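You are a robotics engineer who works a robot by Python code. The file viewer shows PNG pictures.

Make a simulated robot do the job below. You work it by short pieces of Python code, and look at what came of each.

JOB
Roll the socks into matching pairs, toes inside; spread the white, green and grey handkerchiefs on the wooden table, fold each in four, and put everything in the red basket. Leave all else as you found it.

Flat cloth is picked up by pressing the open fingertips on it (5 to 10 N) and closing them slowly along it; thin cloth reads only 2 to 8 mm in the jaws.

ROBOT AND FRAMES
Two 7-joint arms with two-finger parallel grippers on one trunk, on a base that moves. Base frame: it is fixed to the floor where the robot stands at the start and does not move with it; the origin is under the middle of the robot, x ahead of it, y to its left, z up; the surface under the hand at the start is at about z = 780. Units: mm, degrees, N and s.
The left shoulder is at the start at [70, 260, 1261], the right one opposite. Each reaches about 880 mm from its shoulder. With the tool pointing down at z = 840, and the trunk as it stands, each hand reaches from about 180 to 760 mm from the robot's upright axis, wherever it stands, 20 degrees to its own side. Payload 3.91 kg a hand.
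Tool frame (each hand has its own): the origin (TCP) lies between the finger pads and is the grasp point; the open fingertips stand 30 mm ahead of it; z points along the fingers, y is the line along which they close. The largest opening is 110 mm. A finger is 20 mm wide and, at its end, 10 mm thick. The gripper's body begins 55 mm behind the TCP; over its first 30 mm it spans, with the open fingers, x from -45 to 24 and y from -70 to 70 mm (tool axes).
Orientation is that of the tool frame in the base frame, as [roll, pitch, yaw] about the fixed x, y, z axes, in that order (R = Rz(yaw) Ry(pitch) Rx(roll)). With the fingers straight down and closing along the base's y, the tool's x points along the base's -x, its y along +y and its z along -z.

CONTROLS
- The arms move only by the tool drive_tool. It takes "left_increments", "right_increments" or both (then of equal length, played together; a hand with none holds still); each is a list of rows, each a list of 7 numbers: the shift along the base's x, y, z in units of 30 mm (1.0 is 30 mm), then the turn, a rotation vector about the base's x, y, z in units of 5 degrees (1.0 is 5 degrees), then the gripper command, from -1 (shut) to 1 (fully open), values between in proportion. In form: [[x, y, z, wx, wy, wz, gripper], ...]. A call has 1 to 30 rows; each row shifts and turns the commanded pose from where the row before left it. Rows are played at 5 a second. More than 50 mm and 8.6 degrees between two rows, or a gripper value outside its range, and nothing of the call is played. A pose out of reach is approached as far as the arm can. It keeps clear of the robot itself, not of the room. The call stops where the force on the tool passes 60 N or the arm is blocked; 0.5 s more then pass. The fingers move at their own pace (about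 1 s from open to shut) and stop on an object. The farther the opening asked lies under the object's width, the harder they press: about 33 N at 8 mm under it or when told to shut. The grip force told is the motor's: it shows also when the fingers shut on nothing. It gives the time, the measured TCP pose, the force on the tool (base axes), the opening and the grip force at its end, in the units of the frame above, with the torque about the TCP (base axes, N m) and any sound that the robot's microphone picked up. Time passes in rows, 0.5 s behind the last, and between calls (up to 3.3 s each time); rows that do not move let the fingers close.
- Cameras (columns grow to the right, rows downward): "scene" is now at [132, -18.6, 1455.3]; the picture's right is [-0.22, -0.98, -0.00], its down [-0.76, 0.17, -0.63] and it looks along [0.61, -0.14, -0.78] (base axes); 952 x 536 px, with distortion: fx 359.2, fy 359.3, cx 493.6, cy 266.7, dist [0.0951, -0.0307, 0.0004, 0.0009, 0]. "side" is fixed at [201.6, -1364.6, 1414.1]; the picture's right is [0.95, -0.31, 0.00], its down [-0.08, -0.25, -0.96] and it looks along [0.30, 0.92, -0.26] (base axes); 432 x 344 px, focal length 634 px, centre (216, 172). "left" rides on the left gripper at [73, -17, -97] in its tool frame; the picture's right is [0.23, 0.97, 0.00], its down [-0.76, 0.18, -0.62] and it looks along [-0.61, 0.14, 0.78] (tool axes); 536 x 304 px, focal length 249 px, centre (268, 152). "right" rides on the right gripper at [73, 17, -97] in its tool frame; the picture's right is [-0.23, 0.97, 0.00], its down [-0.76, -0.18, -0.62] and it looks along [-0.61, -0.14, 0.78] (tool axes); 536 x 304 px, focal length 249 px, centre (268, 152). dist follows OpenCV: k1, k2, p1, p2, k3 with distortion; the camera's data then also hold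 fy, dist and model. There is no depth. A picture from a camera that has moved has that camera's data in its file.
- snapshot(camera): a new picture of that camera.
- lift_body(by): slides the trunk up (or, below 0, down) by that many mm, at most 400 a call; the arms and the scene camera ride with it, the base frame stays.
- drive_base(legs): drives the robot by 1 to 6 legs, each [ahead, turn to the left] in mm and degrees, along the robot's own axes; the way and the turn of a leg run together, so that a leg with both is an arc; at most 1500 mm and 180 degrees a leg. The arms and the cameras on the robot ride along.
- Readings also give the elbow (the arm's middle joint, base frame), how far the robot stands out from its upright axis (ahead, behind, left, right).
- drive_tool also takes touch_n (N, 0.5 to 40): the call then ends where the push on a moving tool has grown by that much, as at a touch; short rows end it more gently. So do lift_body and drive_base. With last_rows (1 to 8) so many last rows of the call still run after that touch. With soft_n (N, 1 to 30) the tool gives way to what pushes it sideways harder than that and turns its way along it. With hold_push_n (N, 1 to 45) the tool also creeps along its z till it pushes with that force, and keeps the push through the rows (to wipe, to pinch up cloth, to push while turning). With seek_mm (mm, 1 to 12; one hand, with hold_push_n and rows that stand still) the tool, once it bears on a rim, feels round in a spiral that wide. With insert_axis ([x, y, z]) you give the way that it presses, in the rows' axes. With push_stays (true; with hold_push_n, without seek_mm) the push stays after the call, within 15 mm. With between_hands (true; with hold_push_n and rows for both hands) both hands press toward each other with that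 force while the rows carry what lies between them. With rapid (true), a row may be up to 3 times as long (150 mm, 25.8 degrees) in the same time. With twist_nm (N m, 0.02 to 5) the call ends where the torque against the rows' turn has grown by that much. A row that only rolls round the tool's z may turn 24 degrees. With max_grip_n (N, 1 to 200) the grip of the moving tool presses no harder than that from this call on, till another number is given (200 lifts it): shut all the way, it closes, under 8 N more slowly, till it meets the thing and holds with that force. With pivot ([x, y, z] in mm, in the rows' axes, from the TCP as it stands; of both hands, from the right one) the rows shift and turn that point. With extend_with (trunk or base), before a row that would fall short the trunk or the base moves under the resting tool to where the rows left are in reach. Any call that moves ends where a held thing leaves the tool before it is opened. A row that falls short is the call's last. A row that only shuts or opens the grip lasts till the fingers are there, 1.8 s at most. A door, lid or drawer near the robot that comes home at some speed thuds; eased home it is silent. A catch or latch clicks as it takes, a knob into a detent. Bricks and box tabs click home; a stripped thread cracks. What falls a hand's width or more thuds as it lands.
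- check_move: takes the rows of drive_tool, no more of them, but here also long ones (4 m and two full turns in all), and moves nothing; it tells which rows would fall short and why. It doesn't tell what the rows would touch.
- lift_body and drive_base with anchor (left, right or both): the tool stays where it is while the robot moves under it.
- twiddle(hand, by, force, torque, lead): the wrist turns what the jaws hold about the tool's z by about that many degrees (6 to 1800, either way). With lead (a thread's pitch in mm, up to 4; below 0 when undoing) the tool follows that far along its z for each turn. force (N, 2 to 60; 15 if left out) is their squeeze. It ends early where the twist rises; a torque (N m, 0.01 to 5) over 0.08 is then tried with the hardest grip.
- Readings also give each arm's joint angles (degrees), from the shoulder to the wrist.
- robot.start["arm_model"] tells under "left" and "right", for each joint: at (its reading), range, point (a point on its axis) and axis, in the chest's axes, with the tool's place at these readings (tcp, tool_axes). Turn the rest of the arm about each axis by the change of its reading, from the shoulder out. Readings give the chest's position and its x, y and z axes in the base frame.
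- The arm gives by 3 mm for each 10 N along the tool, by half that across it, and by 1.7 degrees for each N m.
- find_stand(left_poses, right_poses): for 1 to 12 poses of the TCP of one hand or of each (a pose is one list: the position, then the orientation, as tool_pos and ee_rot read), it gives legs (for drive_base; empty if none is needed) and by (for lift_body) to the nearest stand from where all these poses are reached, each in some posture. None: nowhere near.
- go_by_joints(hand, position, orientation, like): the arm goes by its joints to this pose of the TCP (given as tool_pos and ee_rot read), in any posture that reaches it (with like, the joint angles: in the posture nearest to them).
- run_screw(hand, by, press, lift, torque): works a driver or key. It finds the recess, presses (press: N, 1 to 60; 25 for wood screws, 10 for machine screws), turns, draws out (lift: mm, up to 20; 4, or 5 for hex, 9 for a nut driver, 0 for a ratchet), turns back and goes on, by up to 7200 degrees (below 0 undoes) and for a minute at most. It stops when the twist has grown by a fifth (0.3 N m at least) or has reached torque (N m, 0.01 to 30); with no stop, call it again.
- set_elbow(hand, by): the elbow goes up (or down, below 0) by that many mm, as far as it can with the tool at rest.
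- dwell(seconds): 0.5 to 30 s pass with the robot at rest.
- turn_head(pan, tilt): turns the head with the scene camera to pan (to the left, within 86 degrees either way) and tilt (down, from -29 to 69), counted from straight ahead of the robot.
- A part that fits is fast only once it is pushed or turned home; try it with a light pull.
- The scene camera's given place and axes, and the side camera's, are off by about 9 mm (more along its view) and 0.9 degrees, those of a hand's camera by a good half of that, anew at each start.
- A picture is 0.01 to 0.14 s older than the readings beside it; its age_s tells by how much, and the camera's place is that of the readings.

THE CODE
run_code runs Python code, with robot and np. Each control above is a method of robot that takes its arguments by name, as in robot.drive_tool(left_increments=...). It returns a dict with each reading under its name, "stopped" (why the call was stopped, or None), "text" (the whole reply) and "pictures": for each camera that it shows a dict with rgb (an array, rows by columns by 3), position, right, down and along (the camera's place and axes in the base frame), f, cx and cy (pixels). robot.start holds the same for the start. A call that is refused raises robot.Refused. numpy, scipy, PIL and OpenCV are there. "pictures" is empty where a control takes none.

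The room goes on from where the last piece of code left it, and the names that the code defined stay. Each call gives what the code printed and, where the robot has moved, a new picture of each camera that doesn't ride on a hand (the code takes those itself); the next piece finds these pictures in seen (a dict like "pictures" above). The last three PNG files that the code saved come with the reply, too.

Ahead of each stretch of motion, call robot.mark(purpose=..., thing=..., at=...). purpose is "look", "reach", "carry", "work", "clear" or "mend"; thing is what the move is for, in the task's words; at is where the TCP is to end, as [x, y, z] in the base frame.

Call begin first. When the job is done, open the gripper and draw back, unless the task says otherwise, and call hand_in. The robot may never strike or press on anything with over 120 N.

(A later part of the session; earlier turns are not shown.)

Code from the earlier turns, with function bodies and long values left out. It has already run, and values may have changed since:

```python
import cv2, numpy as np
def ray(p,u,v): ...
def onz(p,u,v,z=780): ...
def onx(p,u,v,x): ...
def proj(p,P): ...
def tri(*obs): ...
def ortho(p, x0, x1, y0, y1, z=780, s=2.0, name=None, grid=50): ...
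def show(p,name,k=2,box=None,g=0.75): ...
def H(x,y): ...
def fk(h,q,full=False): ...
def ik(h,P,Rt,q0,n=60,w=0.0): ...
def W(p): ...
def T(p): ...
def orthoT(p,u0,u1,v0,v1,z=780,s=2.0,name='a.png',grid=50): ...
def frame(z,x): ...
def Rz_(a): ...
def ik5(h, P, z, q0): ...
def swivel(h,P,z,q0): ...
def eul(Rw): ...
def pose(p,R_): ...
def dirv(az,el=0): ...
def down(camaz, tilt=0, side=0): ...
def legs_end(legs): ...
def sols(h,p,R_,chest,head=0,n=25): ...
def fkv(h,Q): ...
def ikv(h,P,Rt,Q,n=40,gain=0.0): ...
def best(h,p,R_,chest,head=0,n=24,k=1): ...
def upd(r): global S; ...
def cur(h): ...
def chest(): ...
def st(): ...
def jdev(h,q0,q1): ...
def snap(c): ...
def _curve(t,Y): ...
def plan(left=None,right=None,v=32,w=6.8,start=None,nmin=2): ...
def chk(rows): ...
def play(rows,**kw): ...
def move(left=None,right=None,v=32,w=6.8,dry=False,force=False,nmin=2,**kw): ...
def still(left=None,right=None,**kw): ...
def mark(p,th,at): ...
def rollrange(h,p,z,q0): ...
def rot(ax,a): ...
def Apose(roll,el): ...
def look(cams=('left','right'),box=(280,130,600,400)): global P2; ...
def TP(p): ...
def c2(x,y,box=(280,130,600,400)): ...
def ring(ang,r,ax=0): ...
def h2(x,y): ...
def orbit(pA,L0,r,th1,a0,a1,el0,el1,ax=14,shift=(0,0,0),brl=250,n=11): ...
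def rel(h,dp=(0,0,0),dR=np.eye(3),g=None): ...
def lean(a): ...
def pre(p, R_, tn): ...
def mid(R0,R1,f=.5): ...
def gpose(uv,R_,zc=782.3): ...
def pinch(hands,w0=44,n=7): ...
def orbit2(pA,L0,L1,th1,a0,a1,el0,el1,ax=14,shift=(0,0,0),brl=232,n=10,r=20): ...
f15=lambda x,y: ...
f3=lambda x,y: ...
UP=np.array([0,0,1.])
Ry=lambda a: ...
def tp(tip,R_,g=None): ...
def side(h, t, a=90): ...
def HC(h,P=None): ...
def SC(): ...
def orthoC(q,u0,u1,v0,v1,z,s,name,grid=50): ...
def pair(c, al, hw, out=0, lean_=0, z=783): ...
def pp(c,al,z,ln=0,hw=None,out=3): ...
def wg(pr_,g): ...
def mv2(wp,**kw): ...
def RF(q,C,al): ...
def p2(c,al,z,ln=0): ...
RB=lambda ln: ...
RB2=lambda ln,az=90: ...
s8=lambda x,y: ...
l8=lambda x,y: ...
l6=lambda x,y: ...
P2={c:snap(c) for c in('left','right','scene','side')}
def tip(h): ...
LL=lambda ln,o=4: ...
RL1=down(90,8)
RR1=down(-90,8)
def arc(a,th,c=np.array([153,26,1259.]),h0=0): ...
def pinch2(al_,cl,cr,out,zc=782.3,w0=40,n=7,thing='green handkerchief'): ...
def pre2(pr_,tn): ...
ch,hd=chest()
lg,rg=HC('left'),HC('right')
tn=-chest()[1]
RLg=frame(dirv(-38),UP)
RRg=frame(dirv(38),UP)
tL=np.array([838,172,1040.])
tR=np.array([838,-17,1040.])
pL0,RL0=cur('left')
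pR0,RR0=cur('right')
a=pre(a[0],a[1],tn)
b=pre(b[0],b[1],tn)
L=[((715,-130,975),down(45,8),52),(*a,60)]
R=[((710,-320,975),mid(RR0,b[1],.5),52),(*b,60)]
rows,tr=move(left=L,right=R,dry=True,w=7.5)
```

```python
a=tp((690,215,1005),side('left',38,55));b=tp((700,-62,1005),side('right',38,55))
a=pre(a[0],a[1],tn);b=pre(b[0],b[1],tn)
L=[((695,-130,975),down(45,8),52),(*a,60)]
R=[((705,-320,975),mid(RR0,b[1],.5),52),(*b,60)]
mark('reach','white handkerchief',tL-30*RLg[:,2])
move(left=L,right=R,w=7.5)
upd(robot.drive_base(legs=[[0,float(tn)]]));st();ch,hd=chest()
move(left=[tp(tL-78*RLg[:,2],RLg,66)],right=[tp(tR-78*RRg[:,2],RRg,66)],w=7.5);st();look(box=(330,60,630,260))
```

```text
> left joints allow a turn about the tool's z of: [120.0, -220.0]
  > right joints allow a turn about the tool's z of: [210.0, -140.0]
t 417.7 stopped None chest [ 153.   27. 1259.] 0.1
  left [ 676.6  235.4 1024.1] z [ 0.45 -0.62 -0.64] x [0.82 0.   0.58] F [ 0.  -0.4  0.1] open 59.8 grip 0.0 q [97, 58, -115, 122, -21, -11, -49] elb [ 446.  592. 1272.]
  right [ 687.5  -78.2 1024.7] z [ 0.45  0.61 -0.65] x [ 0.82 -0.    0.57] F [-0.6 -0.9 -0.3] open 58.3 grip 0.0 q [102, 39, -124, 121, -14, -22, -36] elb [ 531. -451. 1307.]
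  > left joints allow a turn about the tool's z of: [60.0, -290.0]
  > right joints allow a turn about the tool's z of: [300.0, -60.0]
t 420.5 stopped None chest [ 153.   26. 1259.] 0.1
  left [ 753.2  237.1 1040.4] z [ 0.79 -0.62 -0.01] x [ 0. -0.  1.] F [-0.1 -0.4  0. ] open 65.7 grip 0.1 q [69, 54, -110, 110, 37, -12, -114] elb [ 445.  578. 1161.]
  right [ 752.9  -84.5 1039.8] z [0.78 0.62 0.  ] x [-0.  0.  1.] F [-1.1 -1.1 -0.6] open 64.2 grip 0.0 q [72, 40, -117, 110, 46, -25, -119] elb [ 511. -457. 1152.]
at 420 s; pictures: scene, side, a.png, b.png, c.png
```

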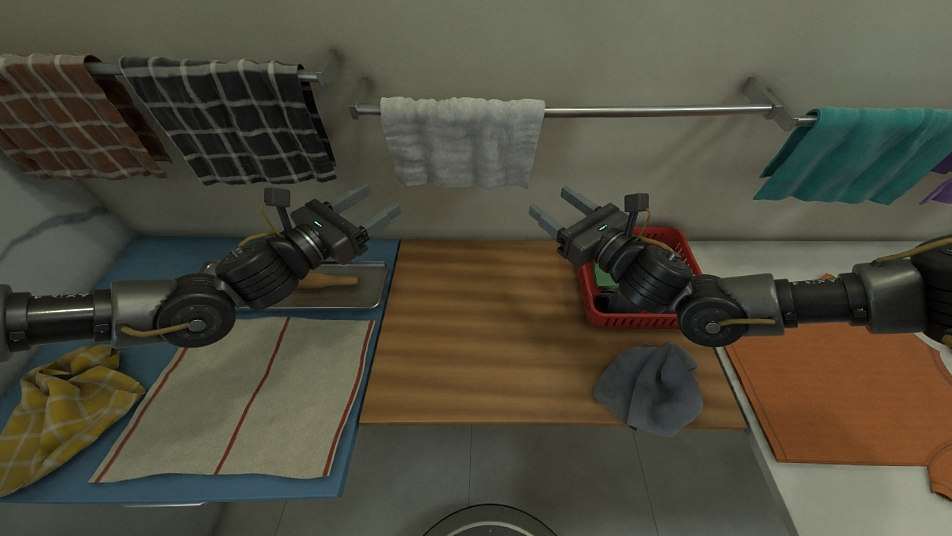

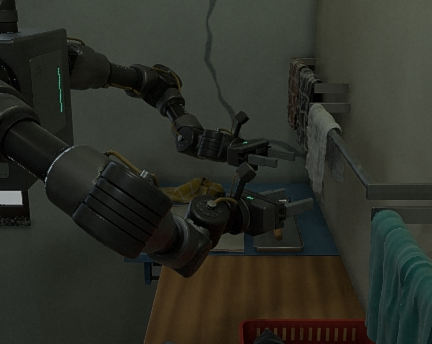

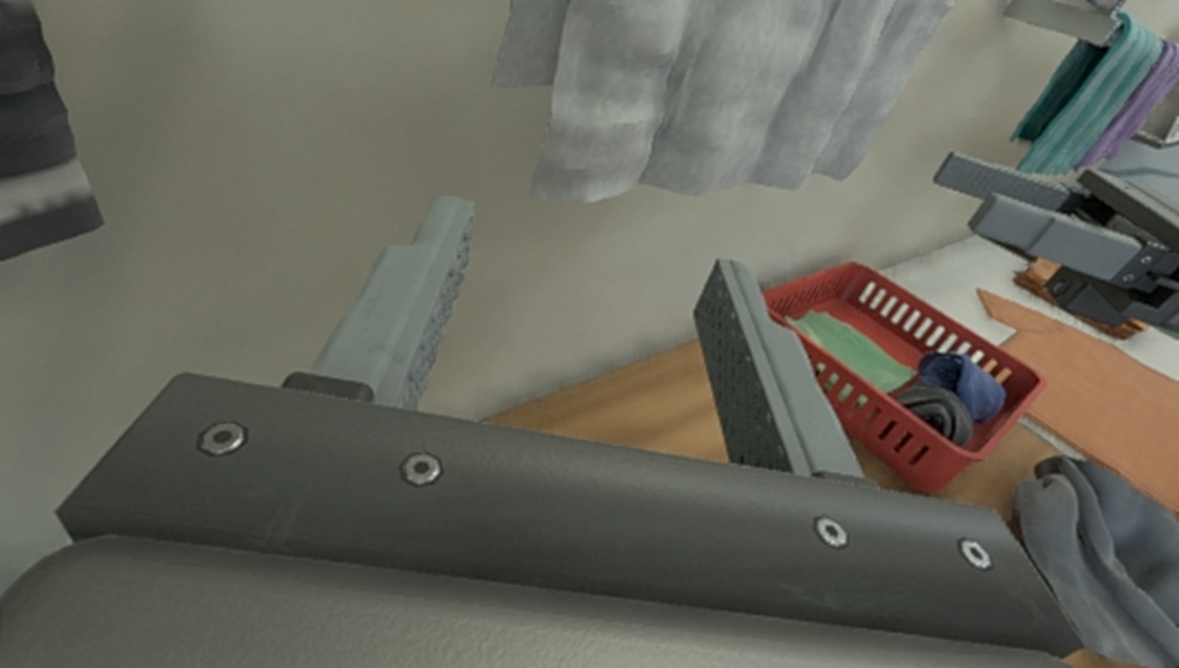

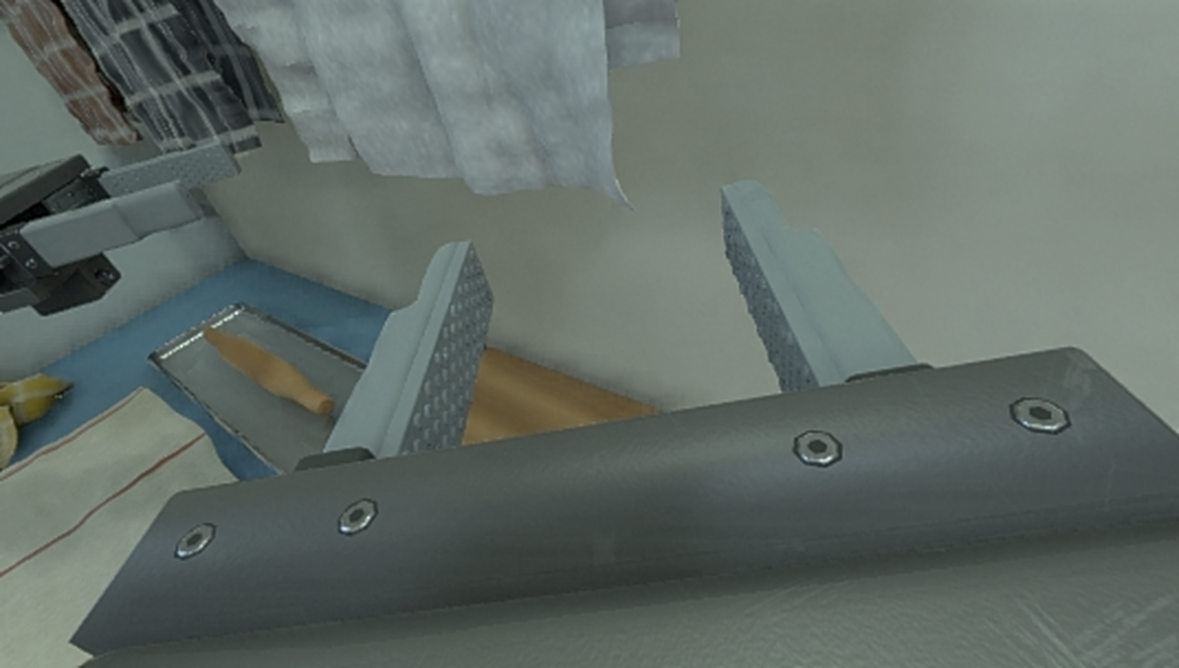

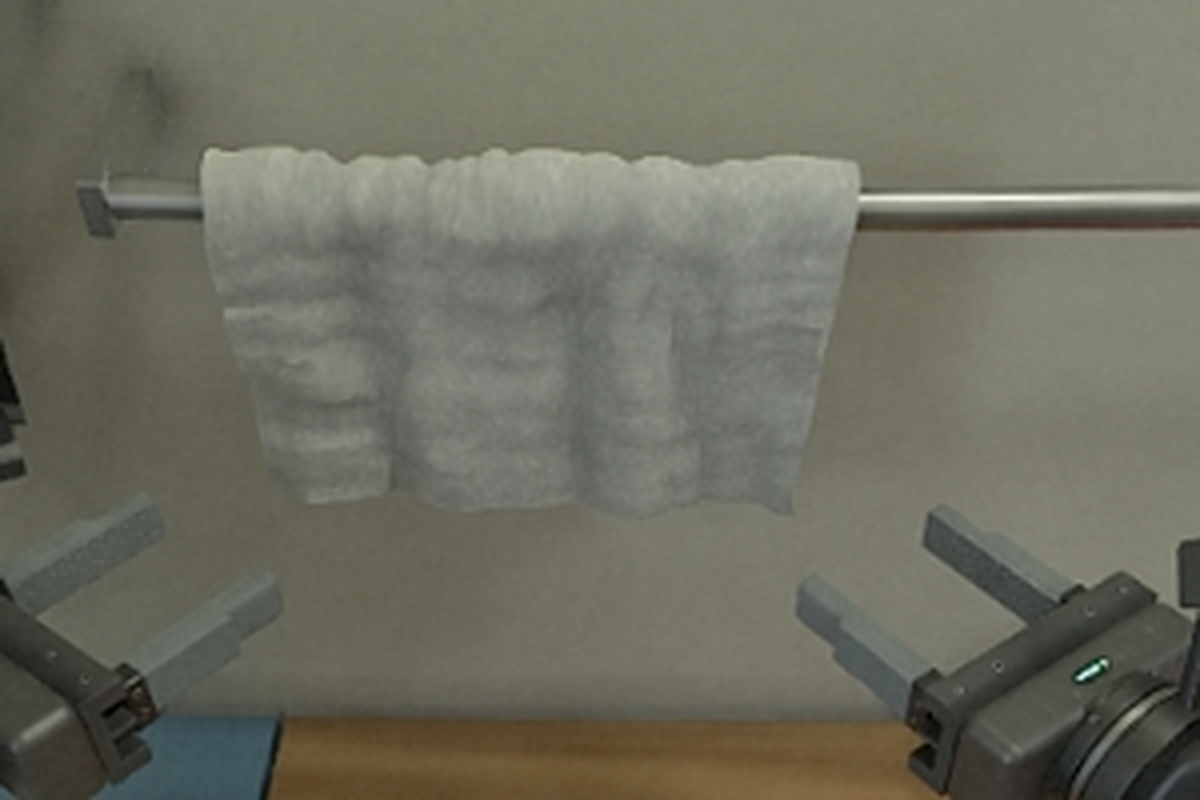

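```python
box=(330,60,630,260)
l,r,sc=HC('left'),HC('right'),TP(P2['scene']);sc['position']=sc['position']+np.array([5,0,0])
print('LL',tri((l,*h2(531,195)),(sc,*c2(274,483,box))),tri((l,*h2(531,195)),(r,*h2(311,161))))
print('L bulge',tri((l,*h2(585,202)),(sc,*c2(310,503,box))),tri((l,*h2(585,202)),(r,*h2(311,161))))
print('LR',tri((l,*h2(841,181)),(r,*h2(632,209))),tri((r,*h2(632,209)),(sc,*c2(792,517,box))))
print('R edge',tri((r,*h2(612,160)),(sc,*c2(800,465,box))))
```

```text
LL (array([ 829.06205861,  202.40857198, 1034.1845586 ]), [0.9, 0.9]) (array([ 822.94416042,  204.5176241 , 1030.73521691]), [5.2, 5.2])
L bulge (array([ 819.06964479,  185.14872557, 1033.06583259]), [0.7, 0.7]) (array([ 815.35787536,  187.66767277, 1032.71814543]), [3.0, 3.0])
LR (array([ 829.68189601,  -30.84483842, 1017.71347326]), [0.2, 0.2]) (array([ 824.17511384,  -35.40759793, 1021.09032034]), [0.1, 0.1])
R edge (array([ 822.31394491,  -35.84672476, 1045.64785965]), [4.9, 4.9])
at 420 s; pictures: none, as the robot has not moved
```

```python
print(tri((l,*h2(103,222)),(sc,*c2(25,472,box))),tri((l,*h2(103,222)),(r,*h2(261,146))),tri((l,*h2(103,222)),(r,*h2(284,121))))
show(P2['scene'],'a.png',8,(270,50,420,200));show(P2['left'],'b.png',8,(215,10,345,110))
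```

```text
(array([ 834.51176374,  315.11308951, 1035.38875991]), [0.2, 0.2]) (array([ 837.19663464,  315.34888866, 1028.73552405]), [4.7, 4.7]) (array([ 857.3173532 ,  315.68074557, 1029.03055715]), [5.3, 5.3])
at 420 s; pictures: a.png, b.png
```

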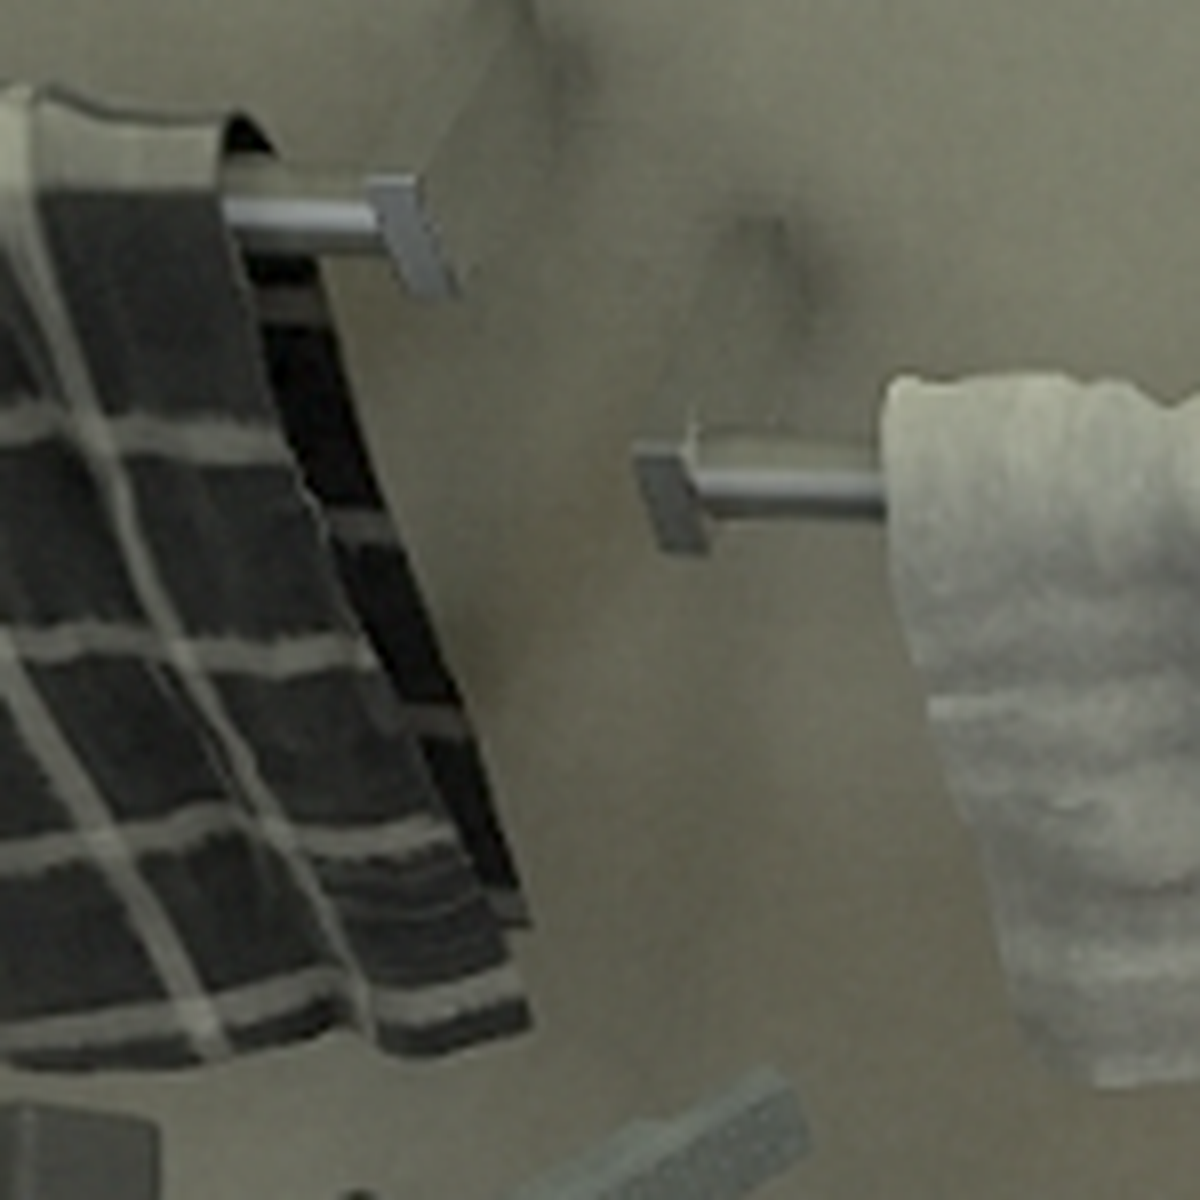

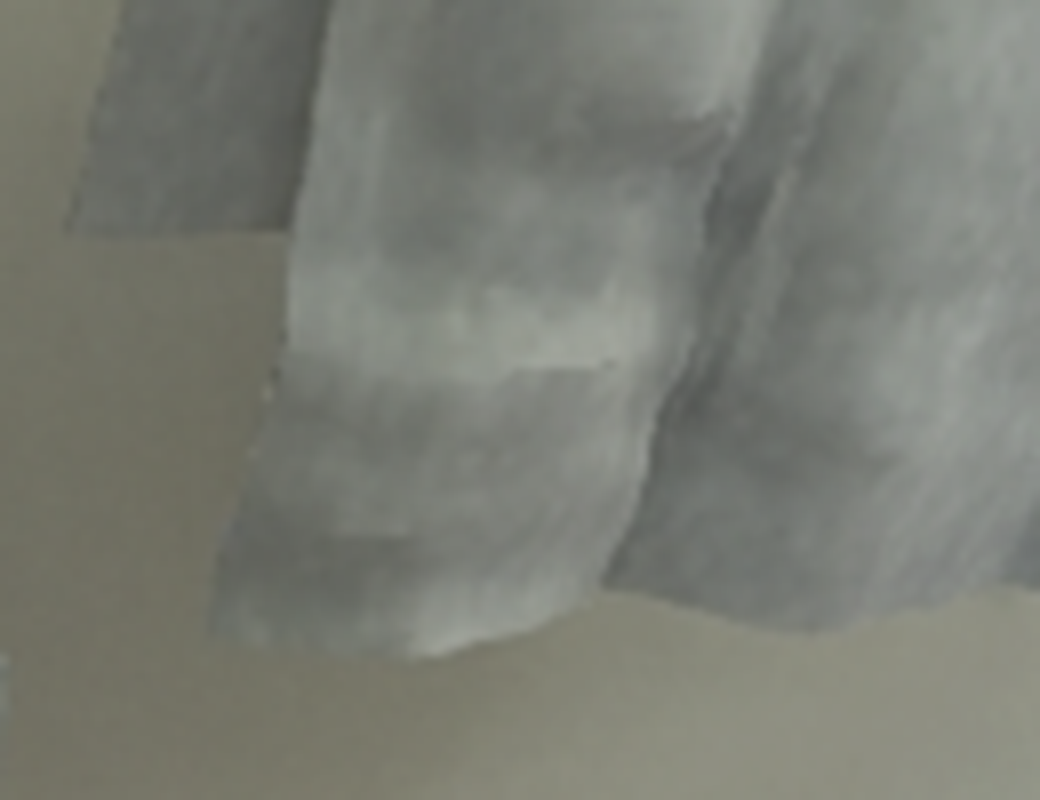

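```python
RLg=frame(dirv(-51),UP);RRg=frame(dirv(42),UP)
tL=np.array([826,177,1046.]);tR=np.array([835,-12,1034.])
mark('reach','white handkerchief',tL-30*RLg[:,2])
move(left=[tp(tL-32*RLg[:,2],RLg,62),tp(tL,RLg,60)],right=[tp(tR-32*RRg[:,2],RRg,62),tp(tR,RRg,60)],v=22)
still(left=[45,30,15,0,0],right=[45,30,15,0,0]);st();look(box=(330,60,630,260))
```

```text
> left joints allow a turn about the tool's z of: [80.0, -320.0]
  > right joints allow a turn about the tool's z of: [340.0, -80.0]
  > left joints allow a turn about the tool's z of: [80.0, -320.0]
  > right joints allow a turn about the tool's z of: [340.0, -80.0]
t 424.3 stopped None chest [ 153.   26. 1259.] 0.1
  left [ 806.9  200.9 1045.9] z [ 0.63 -0.78  0.01] x [-0.01  0.    1.  ] F [ 0.1 -0.6  0.2] open 1.9 grip 32.8 q [73, 47, -108, 93, 29, 6, -103] elb [ 487.  542. 1167.]
  right [ 813.1  -31.7 1034. ] z [ 0.75  0.67 -0.  ] x [ 0.01 -0.    1.  ] F [-1.  -1.2 -0.2] open 1.6 grip 32.8 q [75, 30, -116, 95, 38, -20, -106] elb [ 548. -401. 1156.]
at 424 s; pictures: scene, side, a.png, b.png, c.png
```

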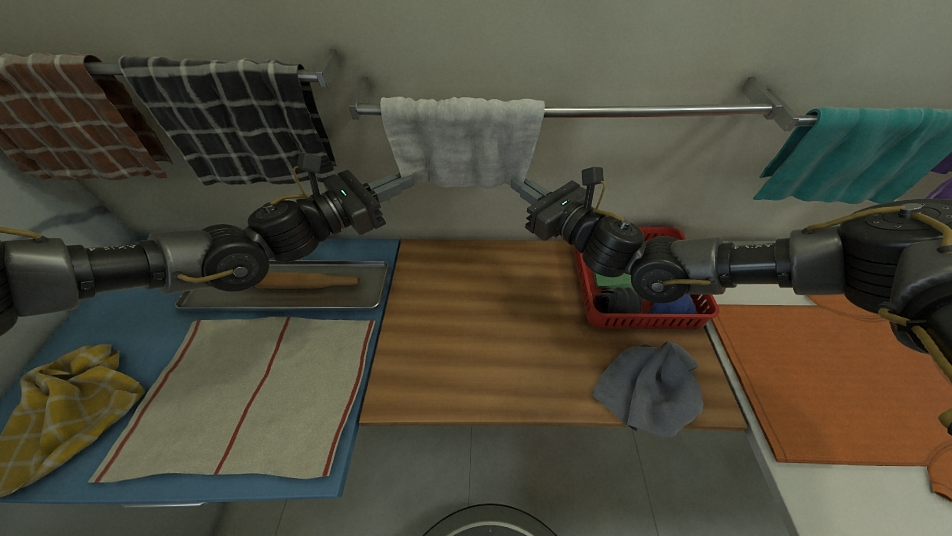

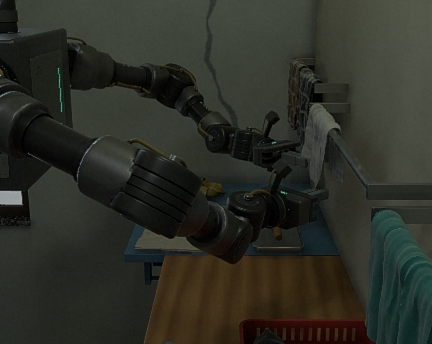

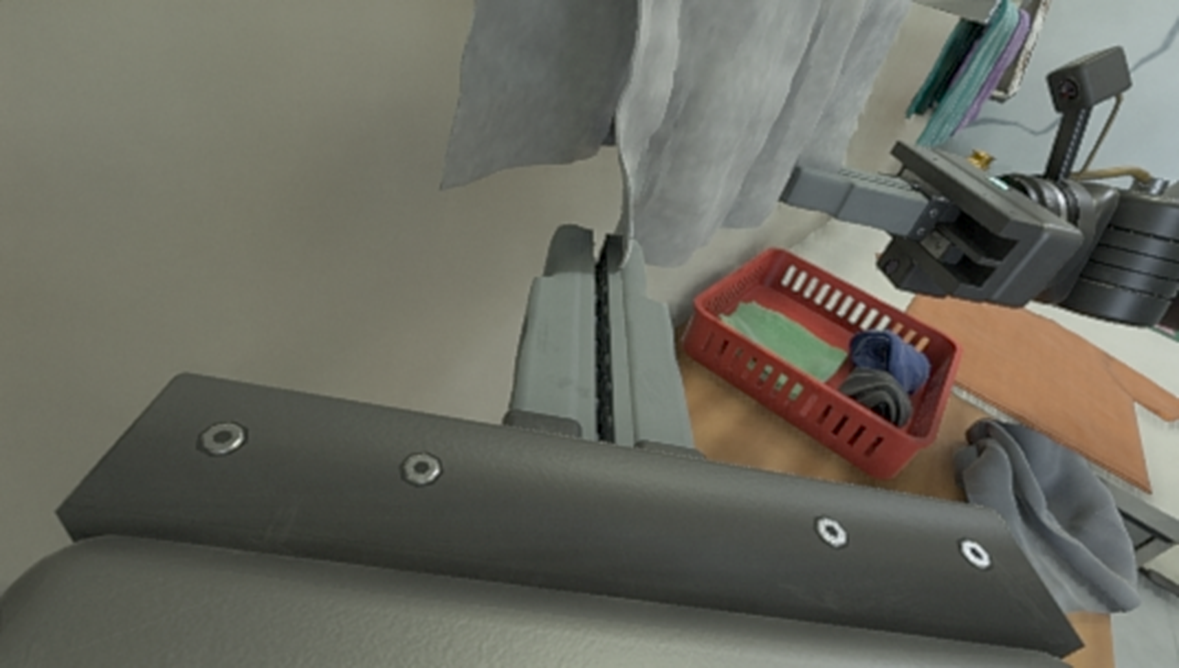

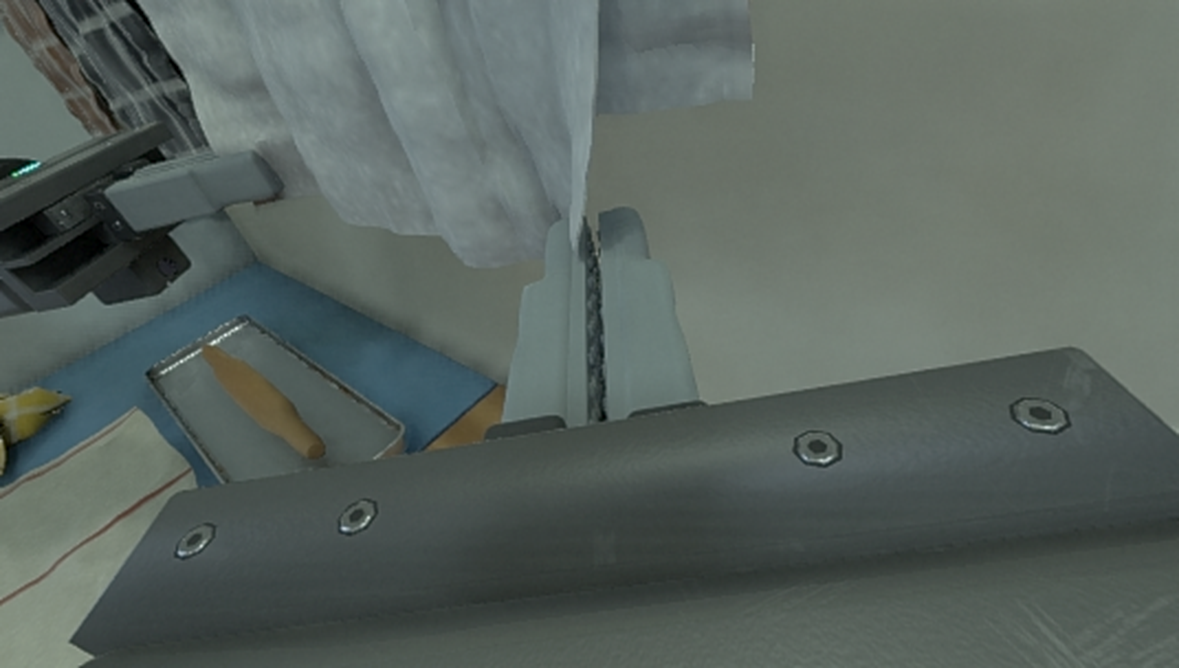

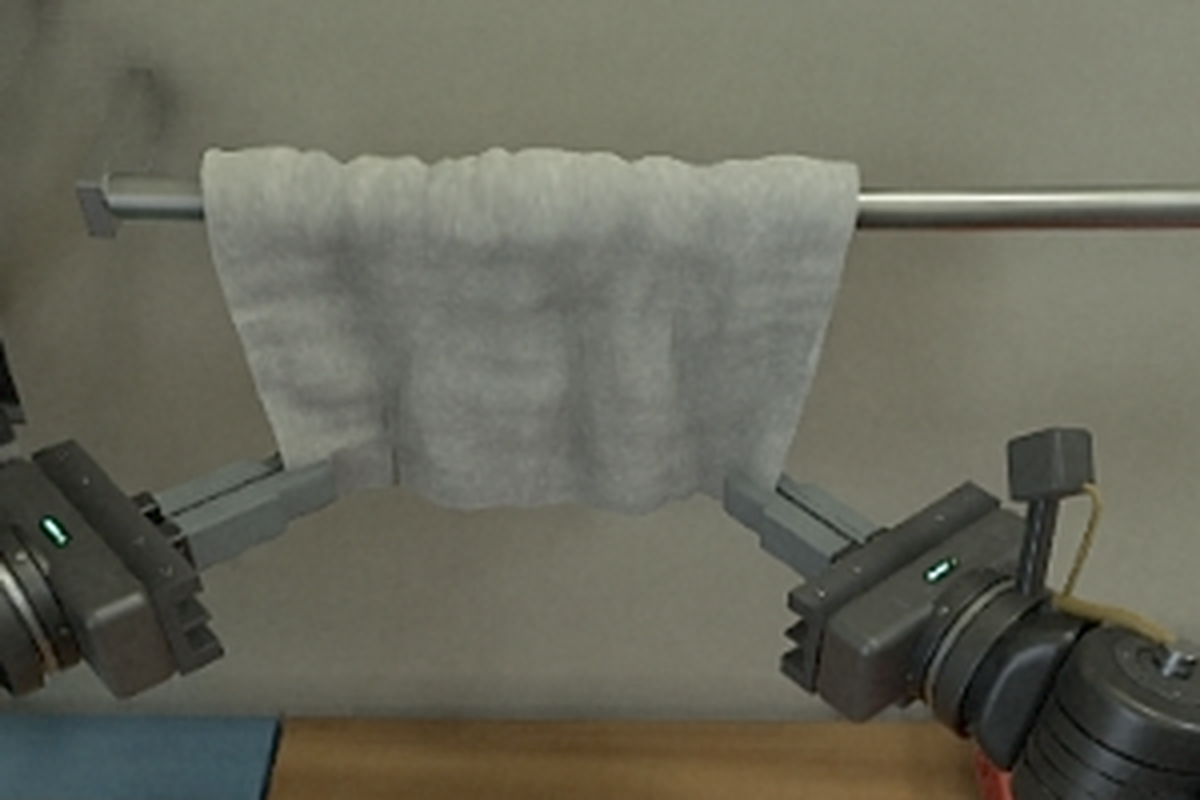

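```python
path=[(778,1050,22,96,80,49),(720,1062,48,99,74,47),(660,1074,72,100,66,45),(605,1078,90,100.5,58,44)]
L=[tp((u-3*(a<30),vc+h_,z+3*(a<30)),side('left',t,a),0) for u,z,a,h_,vc,t in path]
R=[tp((u+3*(a<30),vc-h_,z-3*(a<30)),side('right',43,a),0) for u,z,a,h_,vc,t in path]
mark('carry','white handkerchief',L[-1][0])
move(left=L,right=R,v=22,w=6.5);st();look(cams=('side','right'),box=(330,120,660,400))
```

```text
> left joints allow a turn about the tool's z of: [160.0, -180.0]
  > right joints allow a turn about the tool's z of: [170.0, -170.0]
t 427.6 stopped None chest [ 152.   26. 1259.] 0.1
  left [ 604.7  179.6 1099.6] z [-0.   -0.69 -0.72] x [ 1. -0. -0.] F [-0.2 -0.1  0.2] open 1.9 grip 33.0 q [109, 51, -110, 123, -36, 18, -10] elb [ 472.  562. 1332.]
  right [ 604.1  -62.9 1100. ] z [ 0.    0.68 -0.73] x [ 1. -0.  0.] F [-0.  -0.5 -0.7] open 1.6 grip 32.6 q [112, 40, -115, 124, -29, 12, -1] elb [ 514. -456. 1360.]
at 428 s; pictures: scene, side, a.png, b.png, c.png
```

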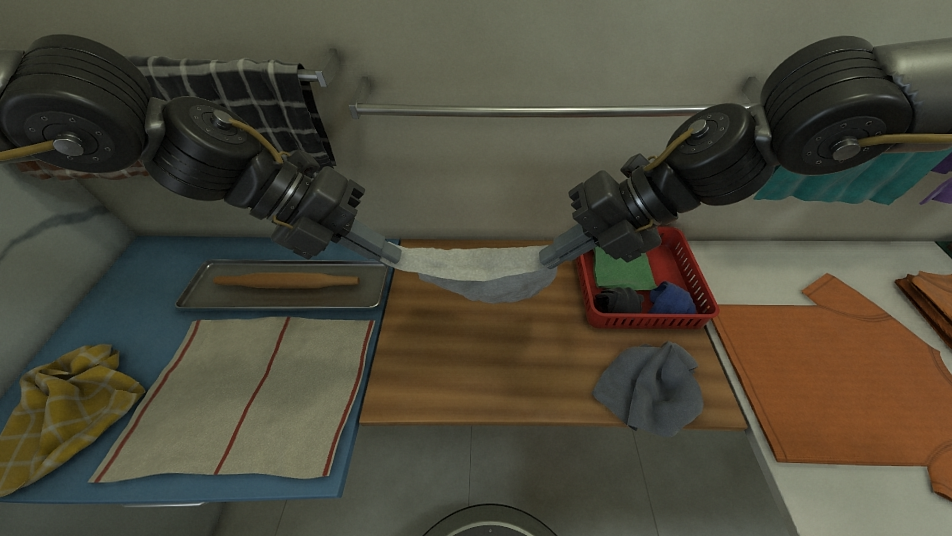

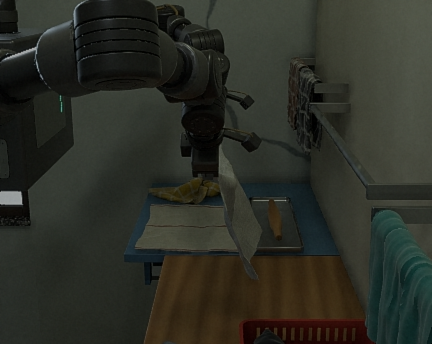

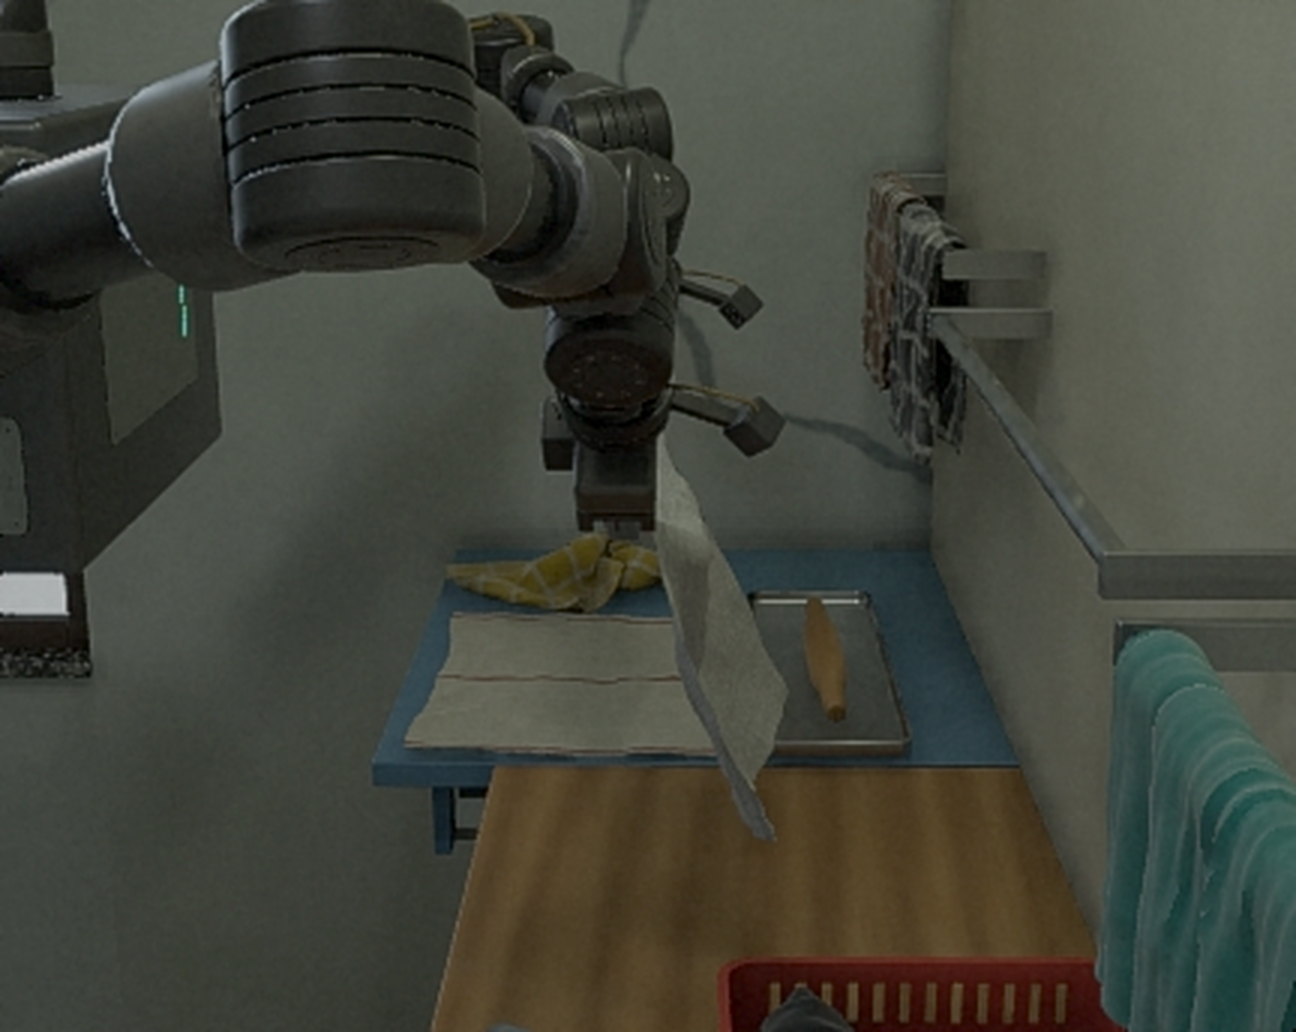

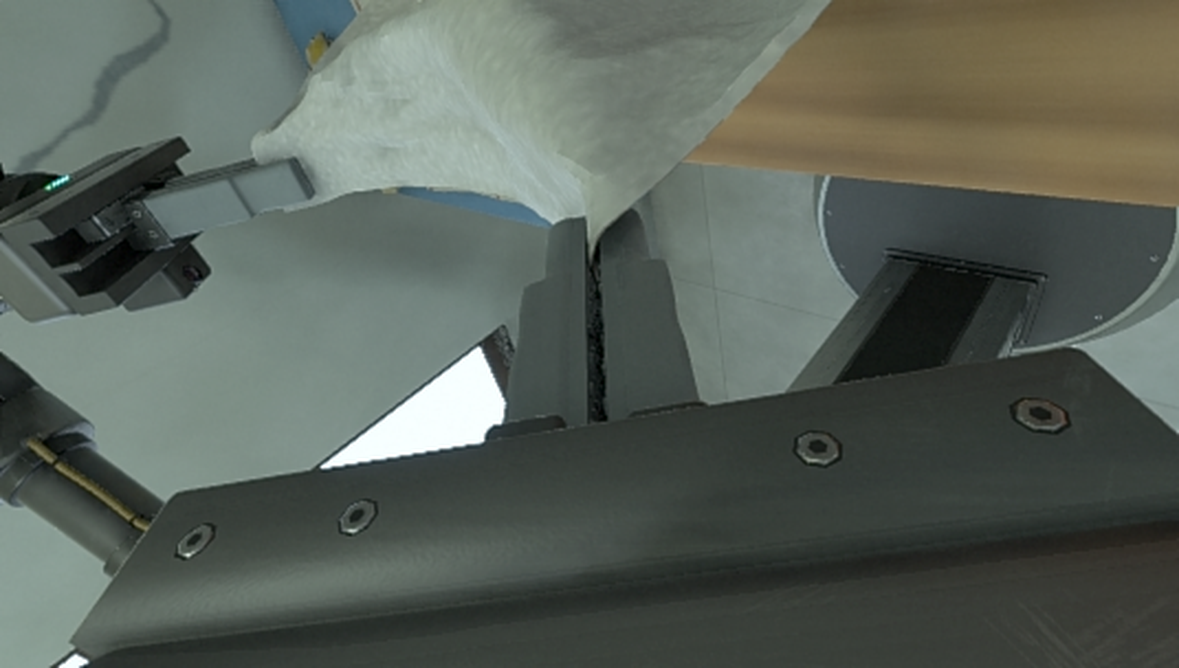

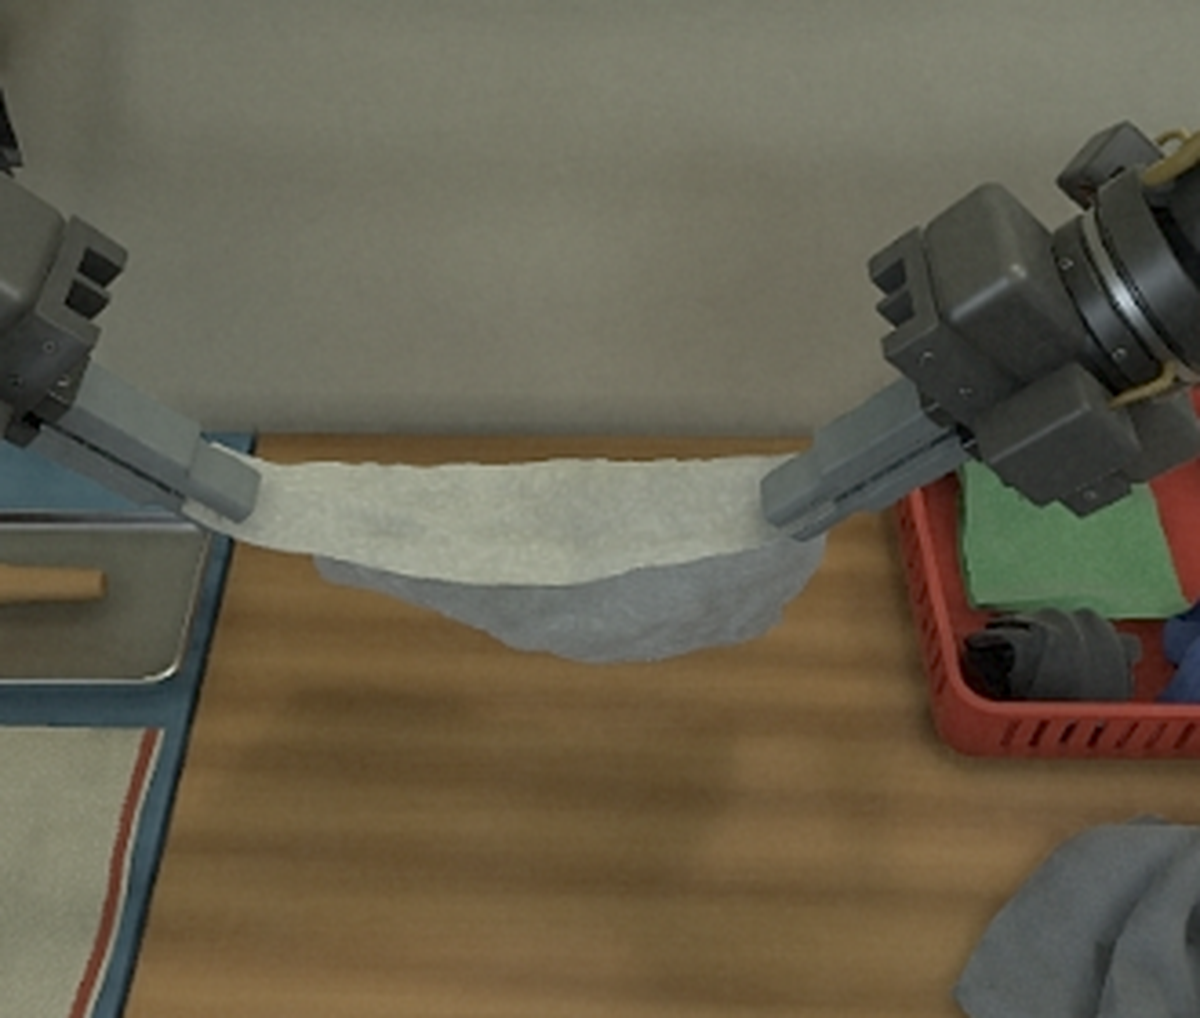

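```python
VC=45;hw=103.5
path=[(665,1066,44),(715,1044,44),(740,1016,44),(733,990,44),(692,942,43),(622,876,42),(560,826,42),(517,798,42)]
L=[tp((u,VC+hw+(6 if u==665 else 0),z),side('left',t),0) for u,z,t in path];R=[tp((u,VC-hw+(8 if u==665 else 0),z),side('right',t),0) for u,z,t in path]
mark('work','white handkerchief',L[-1][0])
move(left=L,right=R,v=20);st();look(box=(330,180,680,460))
```

```text
> left joints allow a turn about the tool's z of: [130.0, -210.0]
  > right joints allow a turn about the tool's z of: [210.0, -140.0]
t 433.1 stopped None chest [ 153.   26. 1259.] 0.1
  left [517.4 168.9 819.8] z [ 0.   -0.67 -0.75] x [ 1. -0.  0.] F [ 0.2 -0.   0.6] open 1.9 grip 33.2 q [72, 45, -123, 116, -14, -8, -39] elb [ 487.  536. 1154.]
  right [517.3 -78.7 820.5] z [-0.    0.67 -0.74] x [ 1.    0.01 -0.  ] F [-0.6 -1.1 -0.7] open 1.6 grip 33.0 q [72, 39, -124, 116, -13, -11, -35] elb [ 513. -453. 1149.]
at 433 s; pictures: scene, side, a.png, b.png, c.png
```

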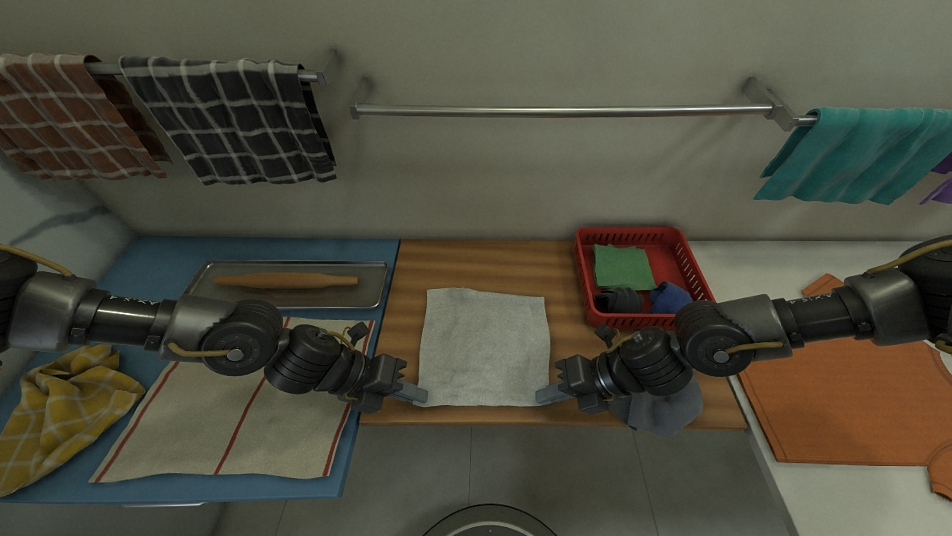

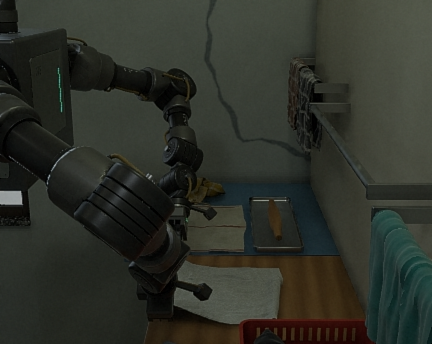

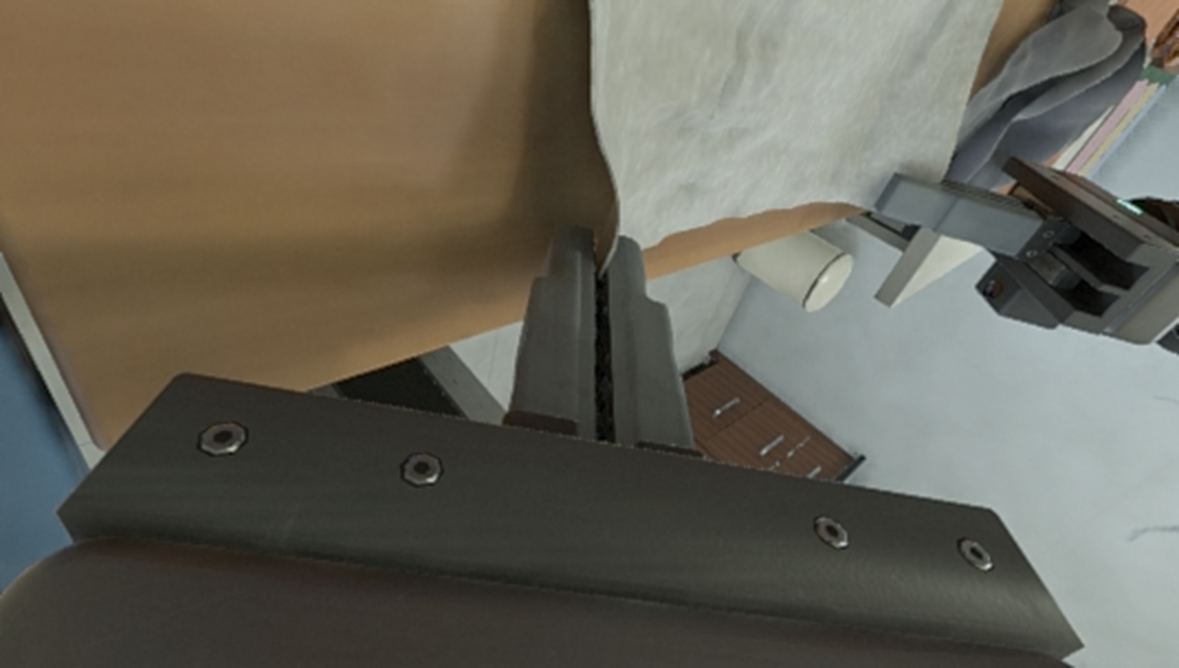

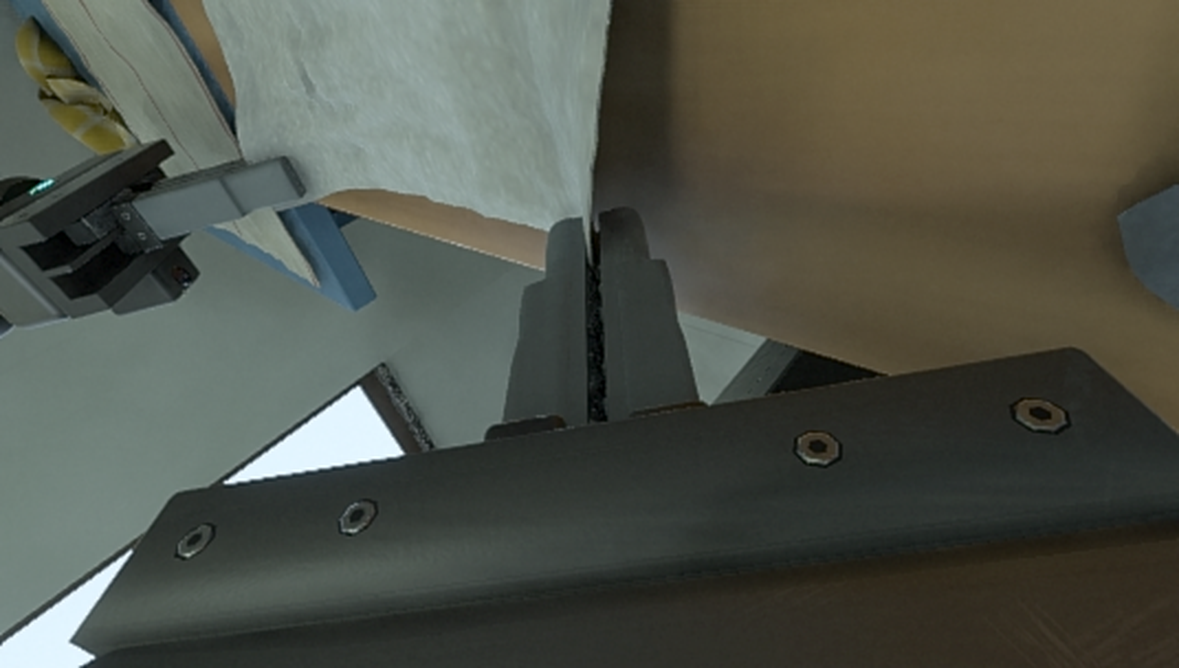

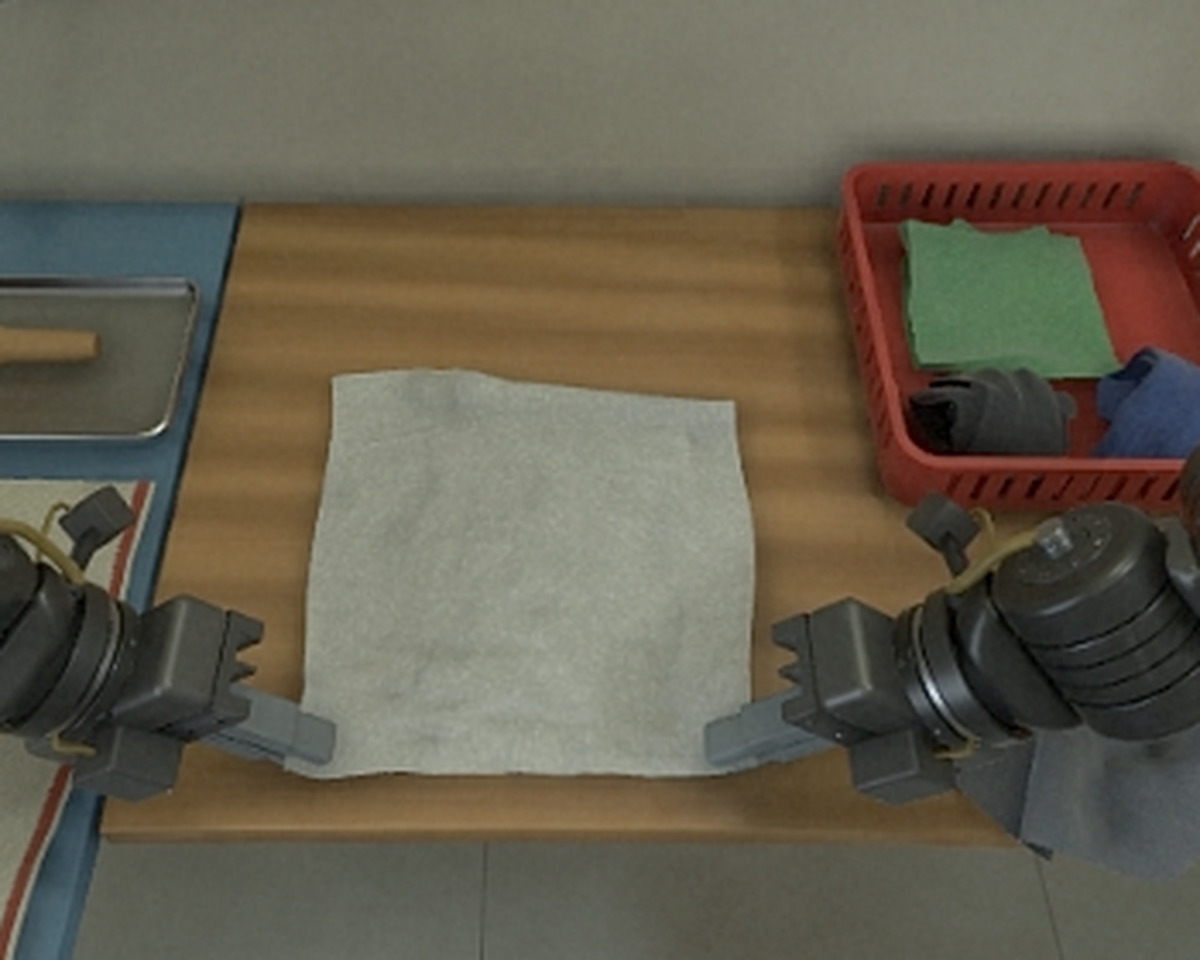

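```python
def release_side(thing,vl,vr,um=624):
    pL0,RL0=cur('left');pR0,RR0=cur('right')
    mark('clear',thing,pL0+[0,35,15])
    still(left=[12,20],right=[12,20])
    L=[(pL0+[0,30,10],RL0,22),(pL0+[25,45,45],mid(RL0,RL1,.25),32),((um,vl,885),RL1,40)]
    R=[(pR0+[0,-30,12],RR0,22),(pR0+[25,-42,50],mid(RR0,RR1,.25),32),((um,vr,885),RR1,40)]
    mark('reach',thing,(um,vl-10,812))
    move(left=L,right=R,v=28,w=7.5)
release_side('white handkerchief',170,-80);st();look(box=(330,180,680,460))
orthoC(HC('left'),470,790,-130,200,783,3,'a.png',25);orthoC(HC('right'),470,790,-130,200,783,3,'b.png',25)
```

```text
> left joints allow a turn about the tool's z of: [130.0, -210.0]
  > right joints allow a turn about the tool's z of: [210.0, -140.0]
  > left joints allow a turn about the tool's z of: [260.0, -90.0]
  > right joints allow a turn about the tool's z of: [90.0, -260.0]
t 438.0 stopped None chest [ 153.   26. 1259.] 0.1
  left [624.3 169.6 885.2] z [ 0.   -0.15 -0.99] x [-0.    0.99 -0.15] F [-0.1 -0.   0.5] open 40.9 grip 0.0 q [92, 23, -118, 107, -55, -5, 81] elb [ 580.  411. 1257.]
  right [624.1 -79.9 885.4] z [ 0.    0.14 -0.99] x [-0.   -0.99 -0.14] F [-0.2  0.  -0.2] open 38.8 grip 0.0 q [92, 18, -118, 105, -55, -4, 86] elb [ 593. -321. 1259.]
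at 438 s; pictures: scene, side, c.png, a.png, b.png
```

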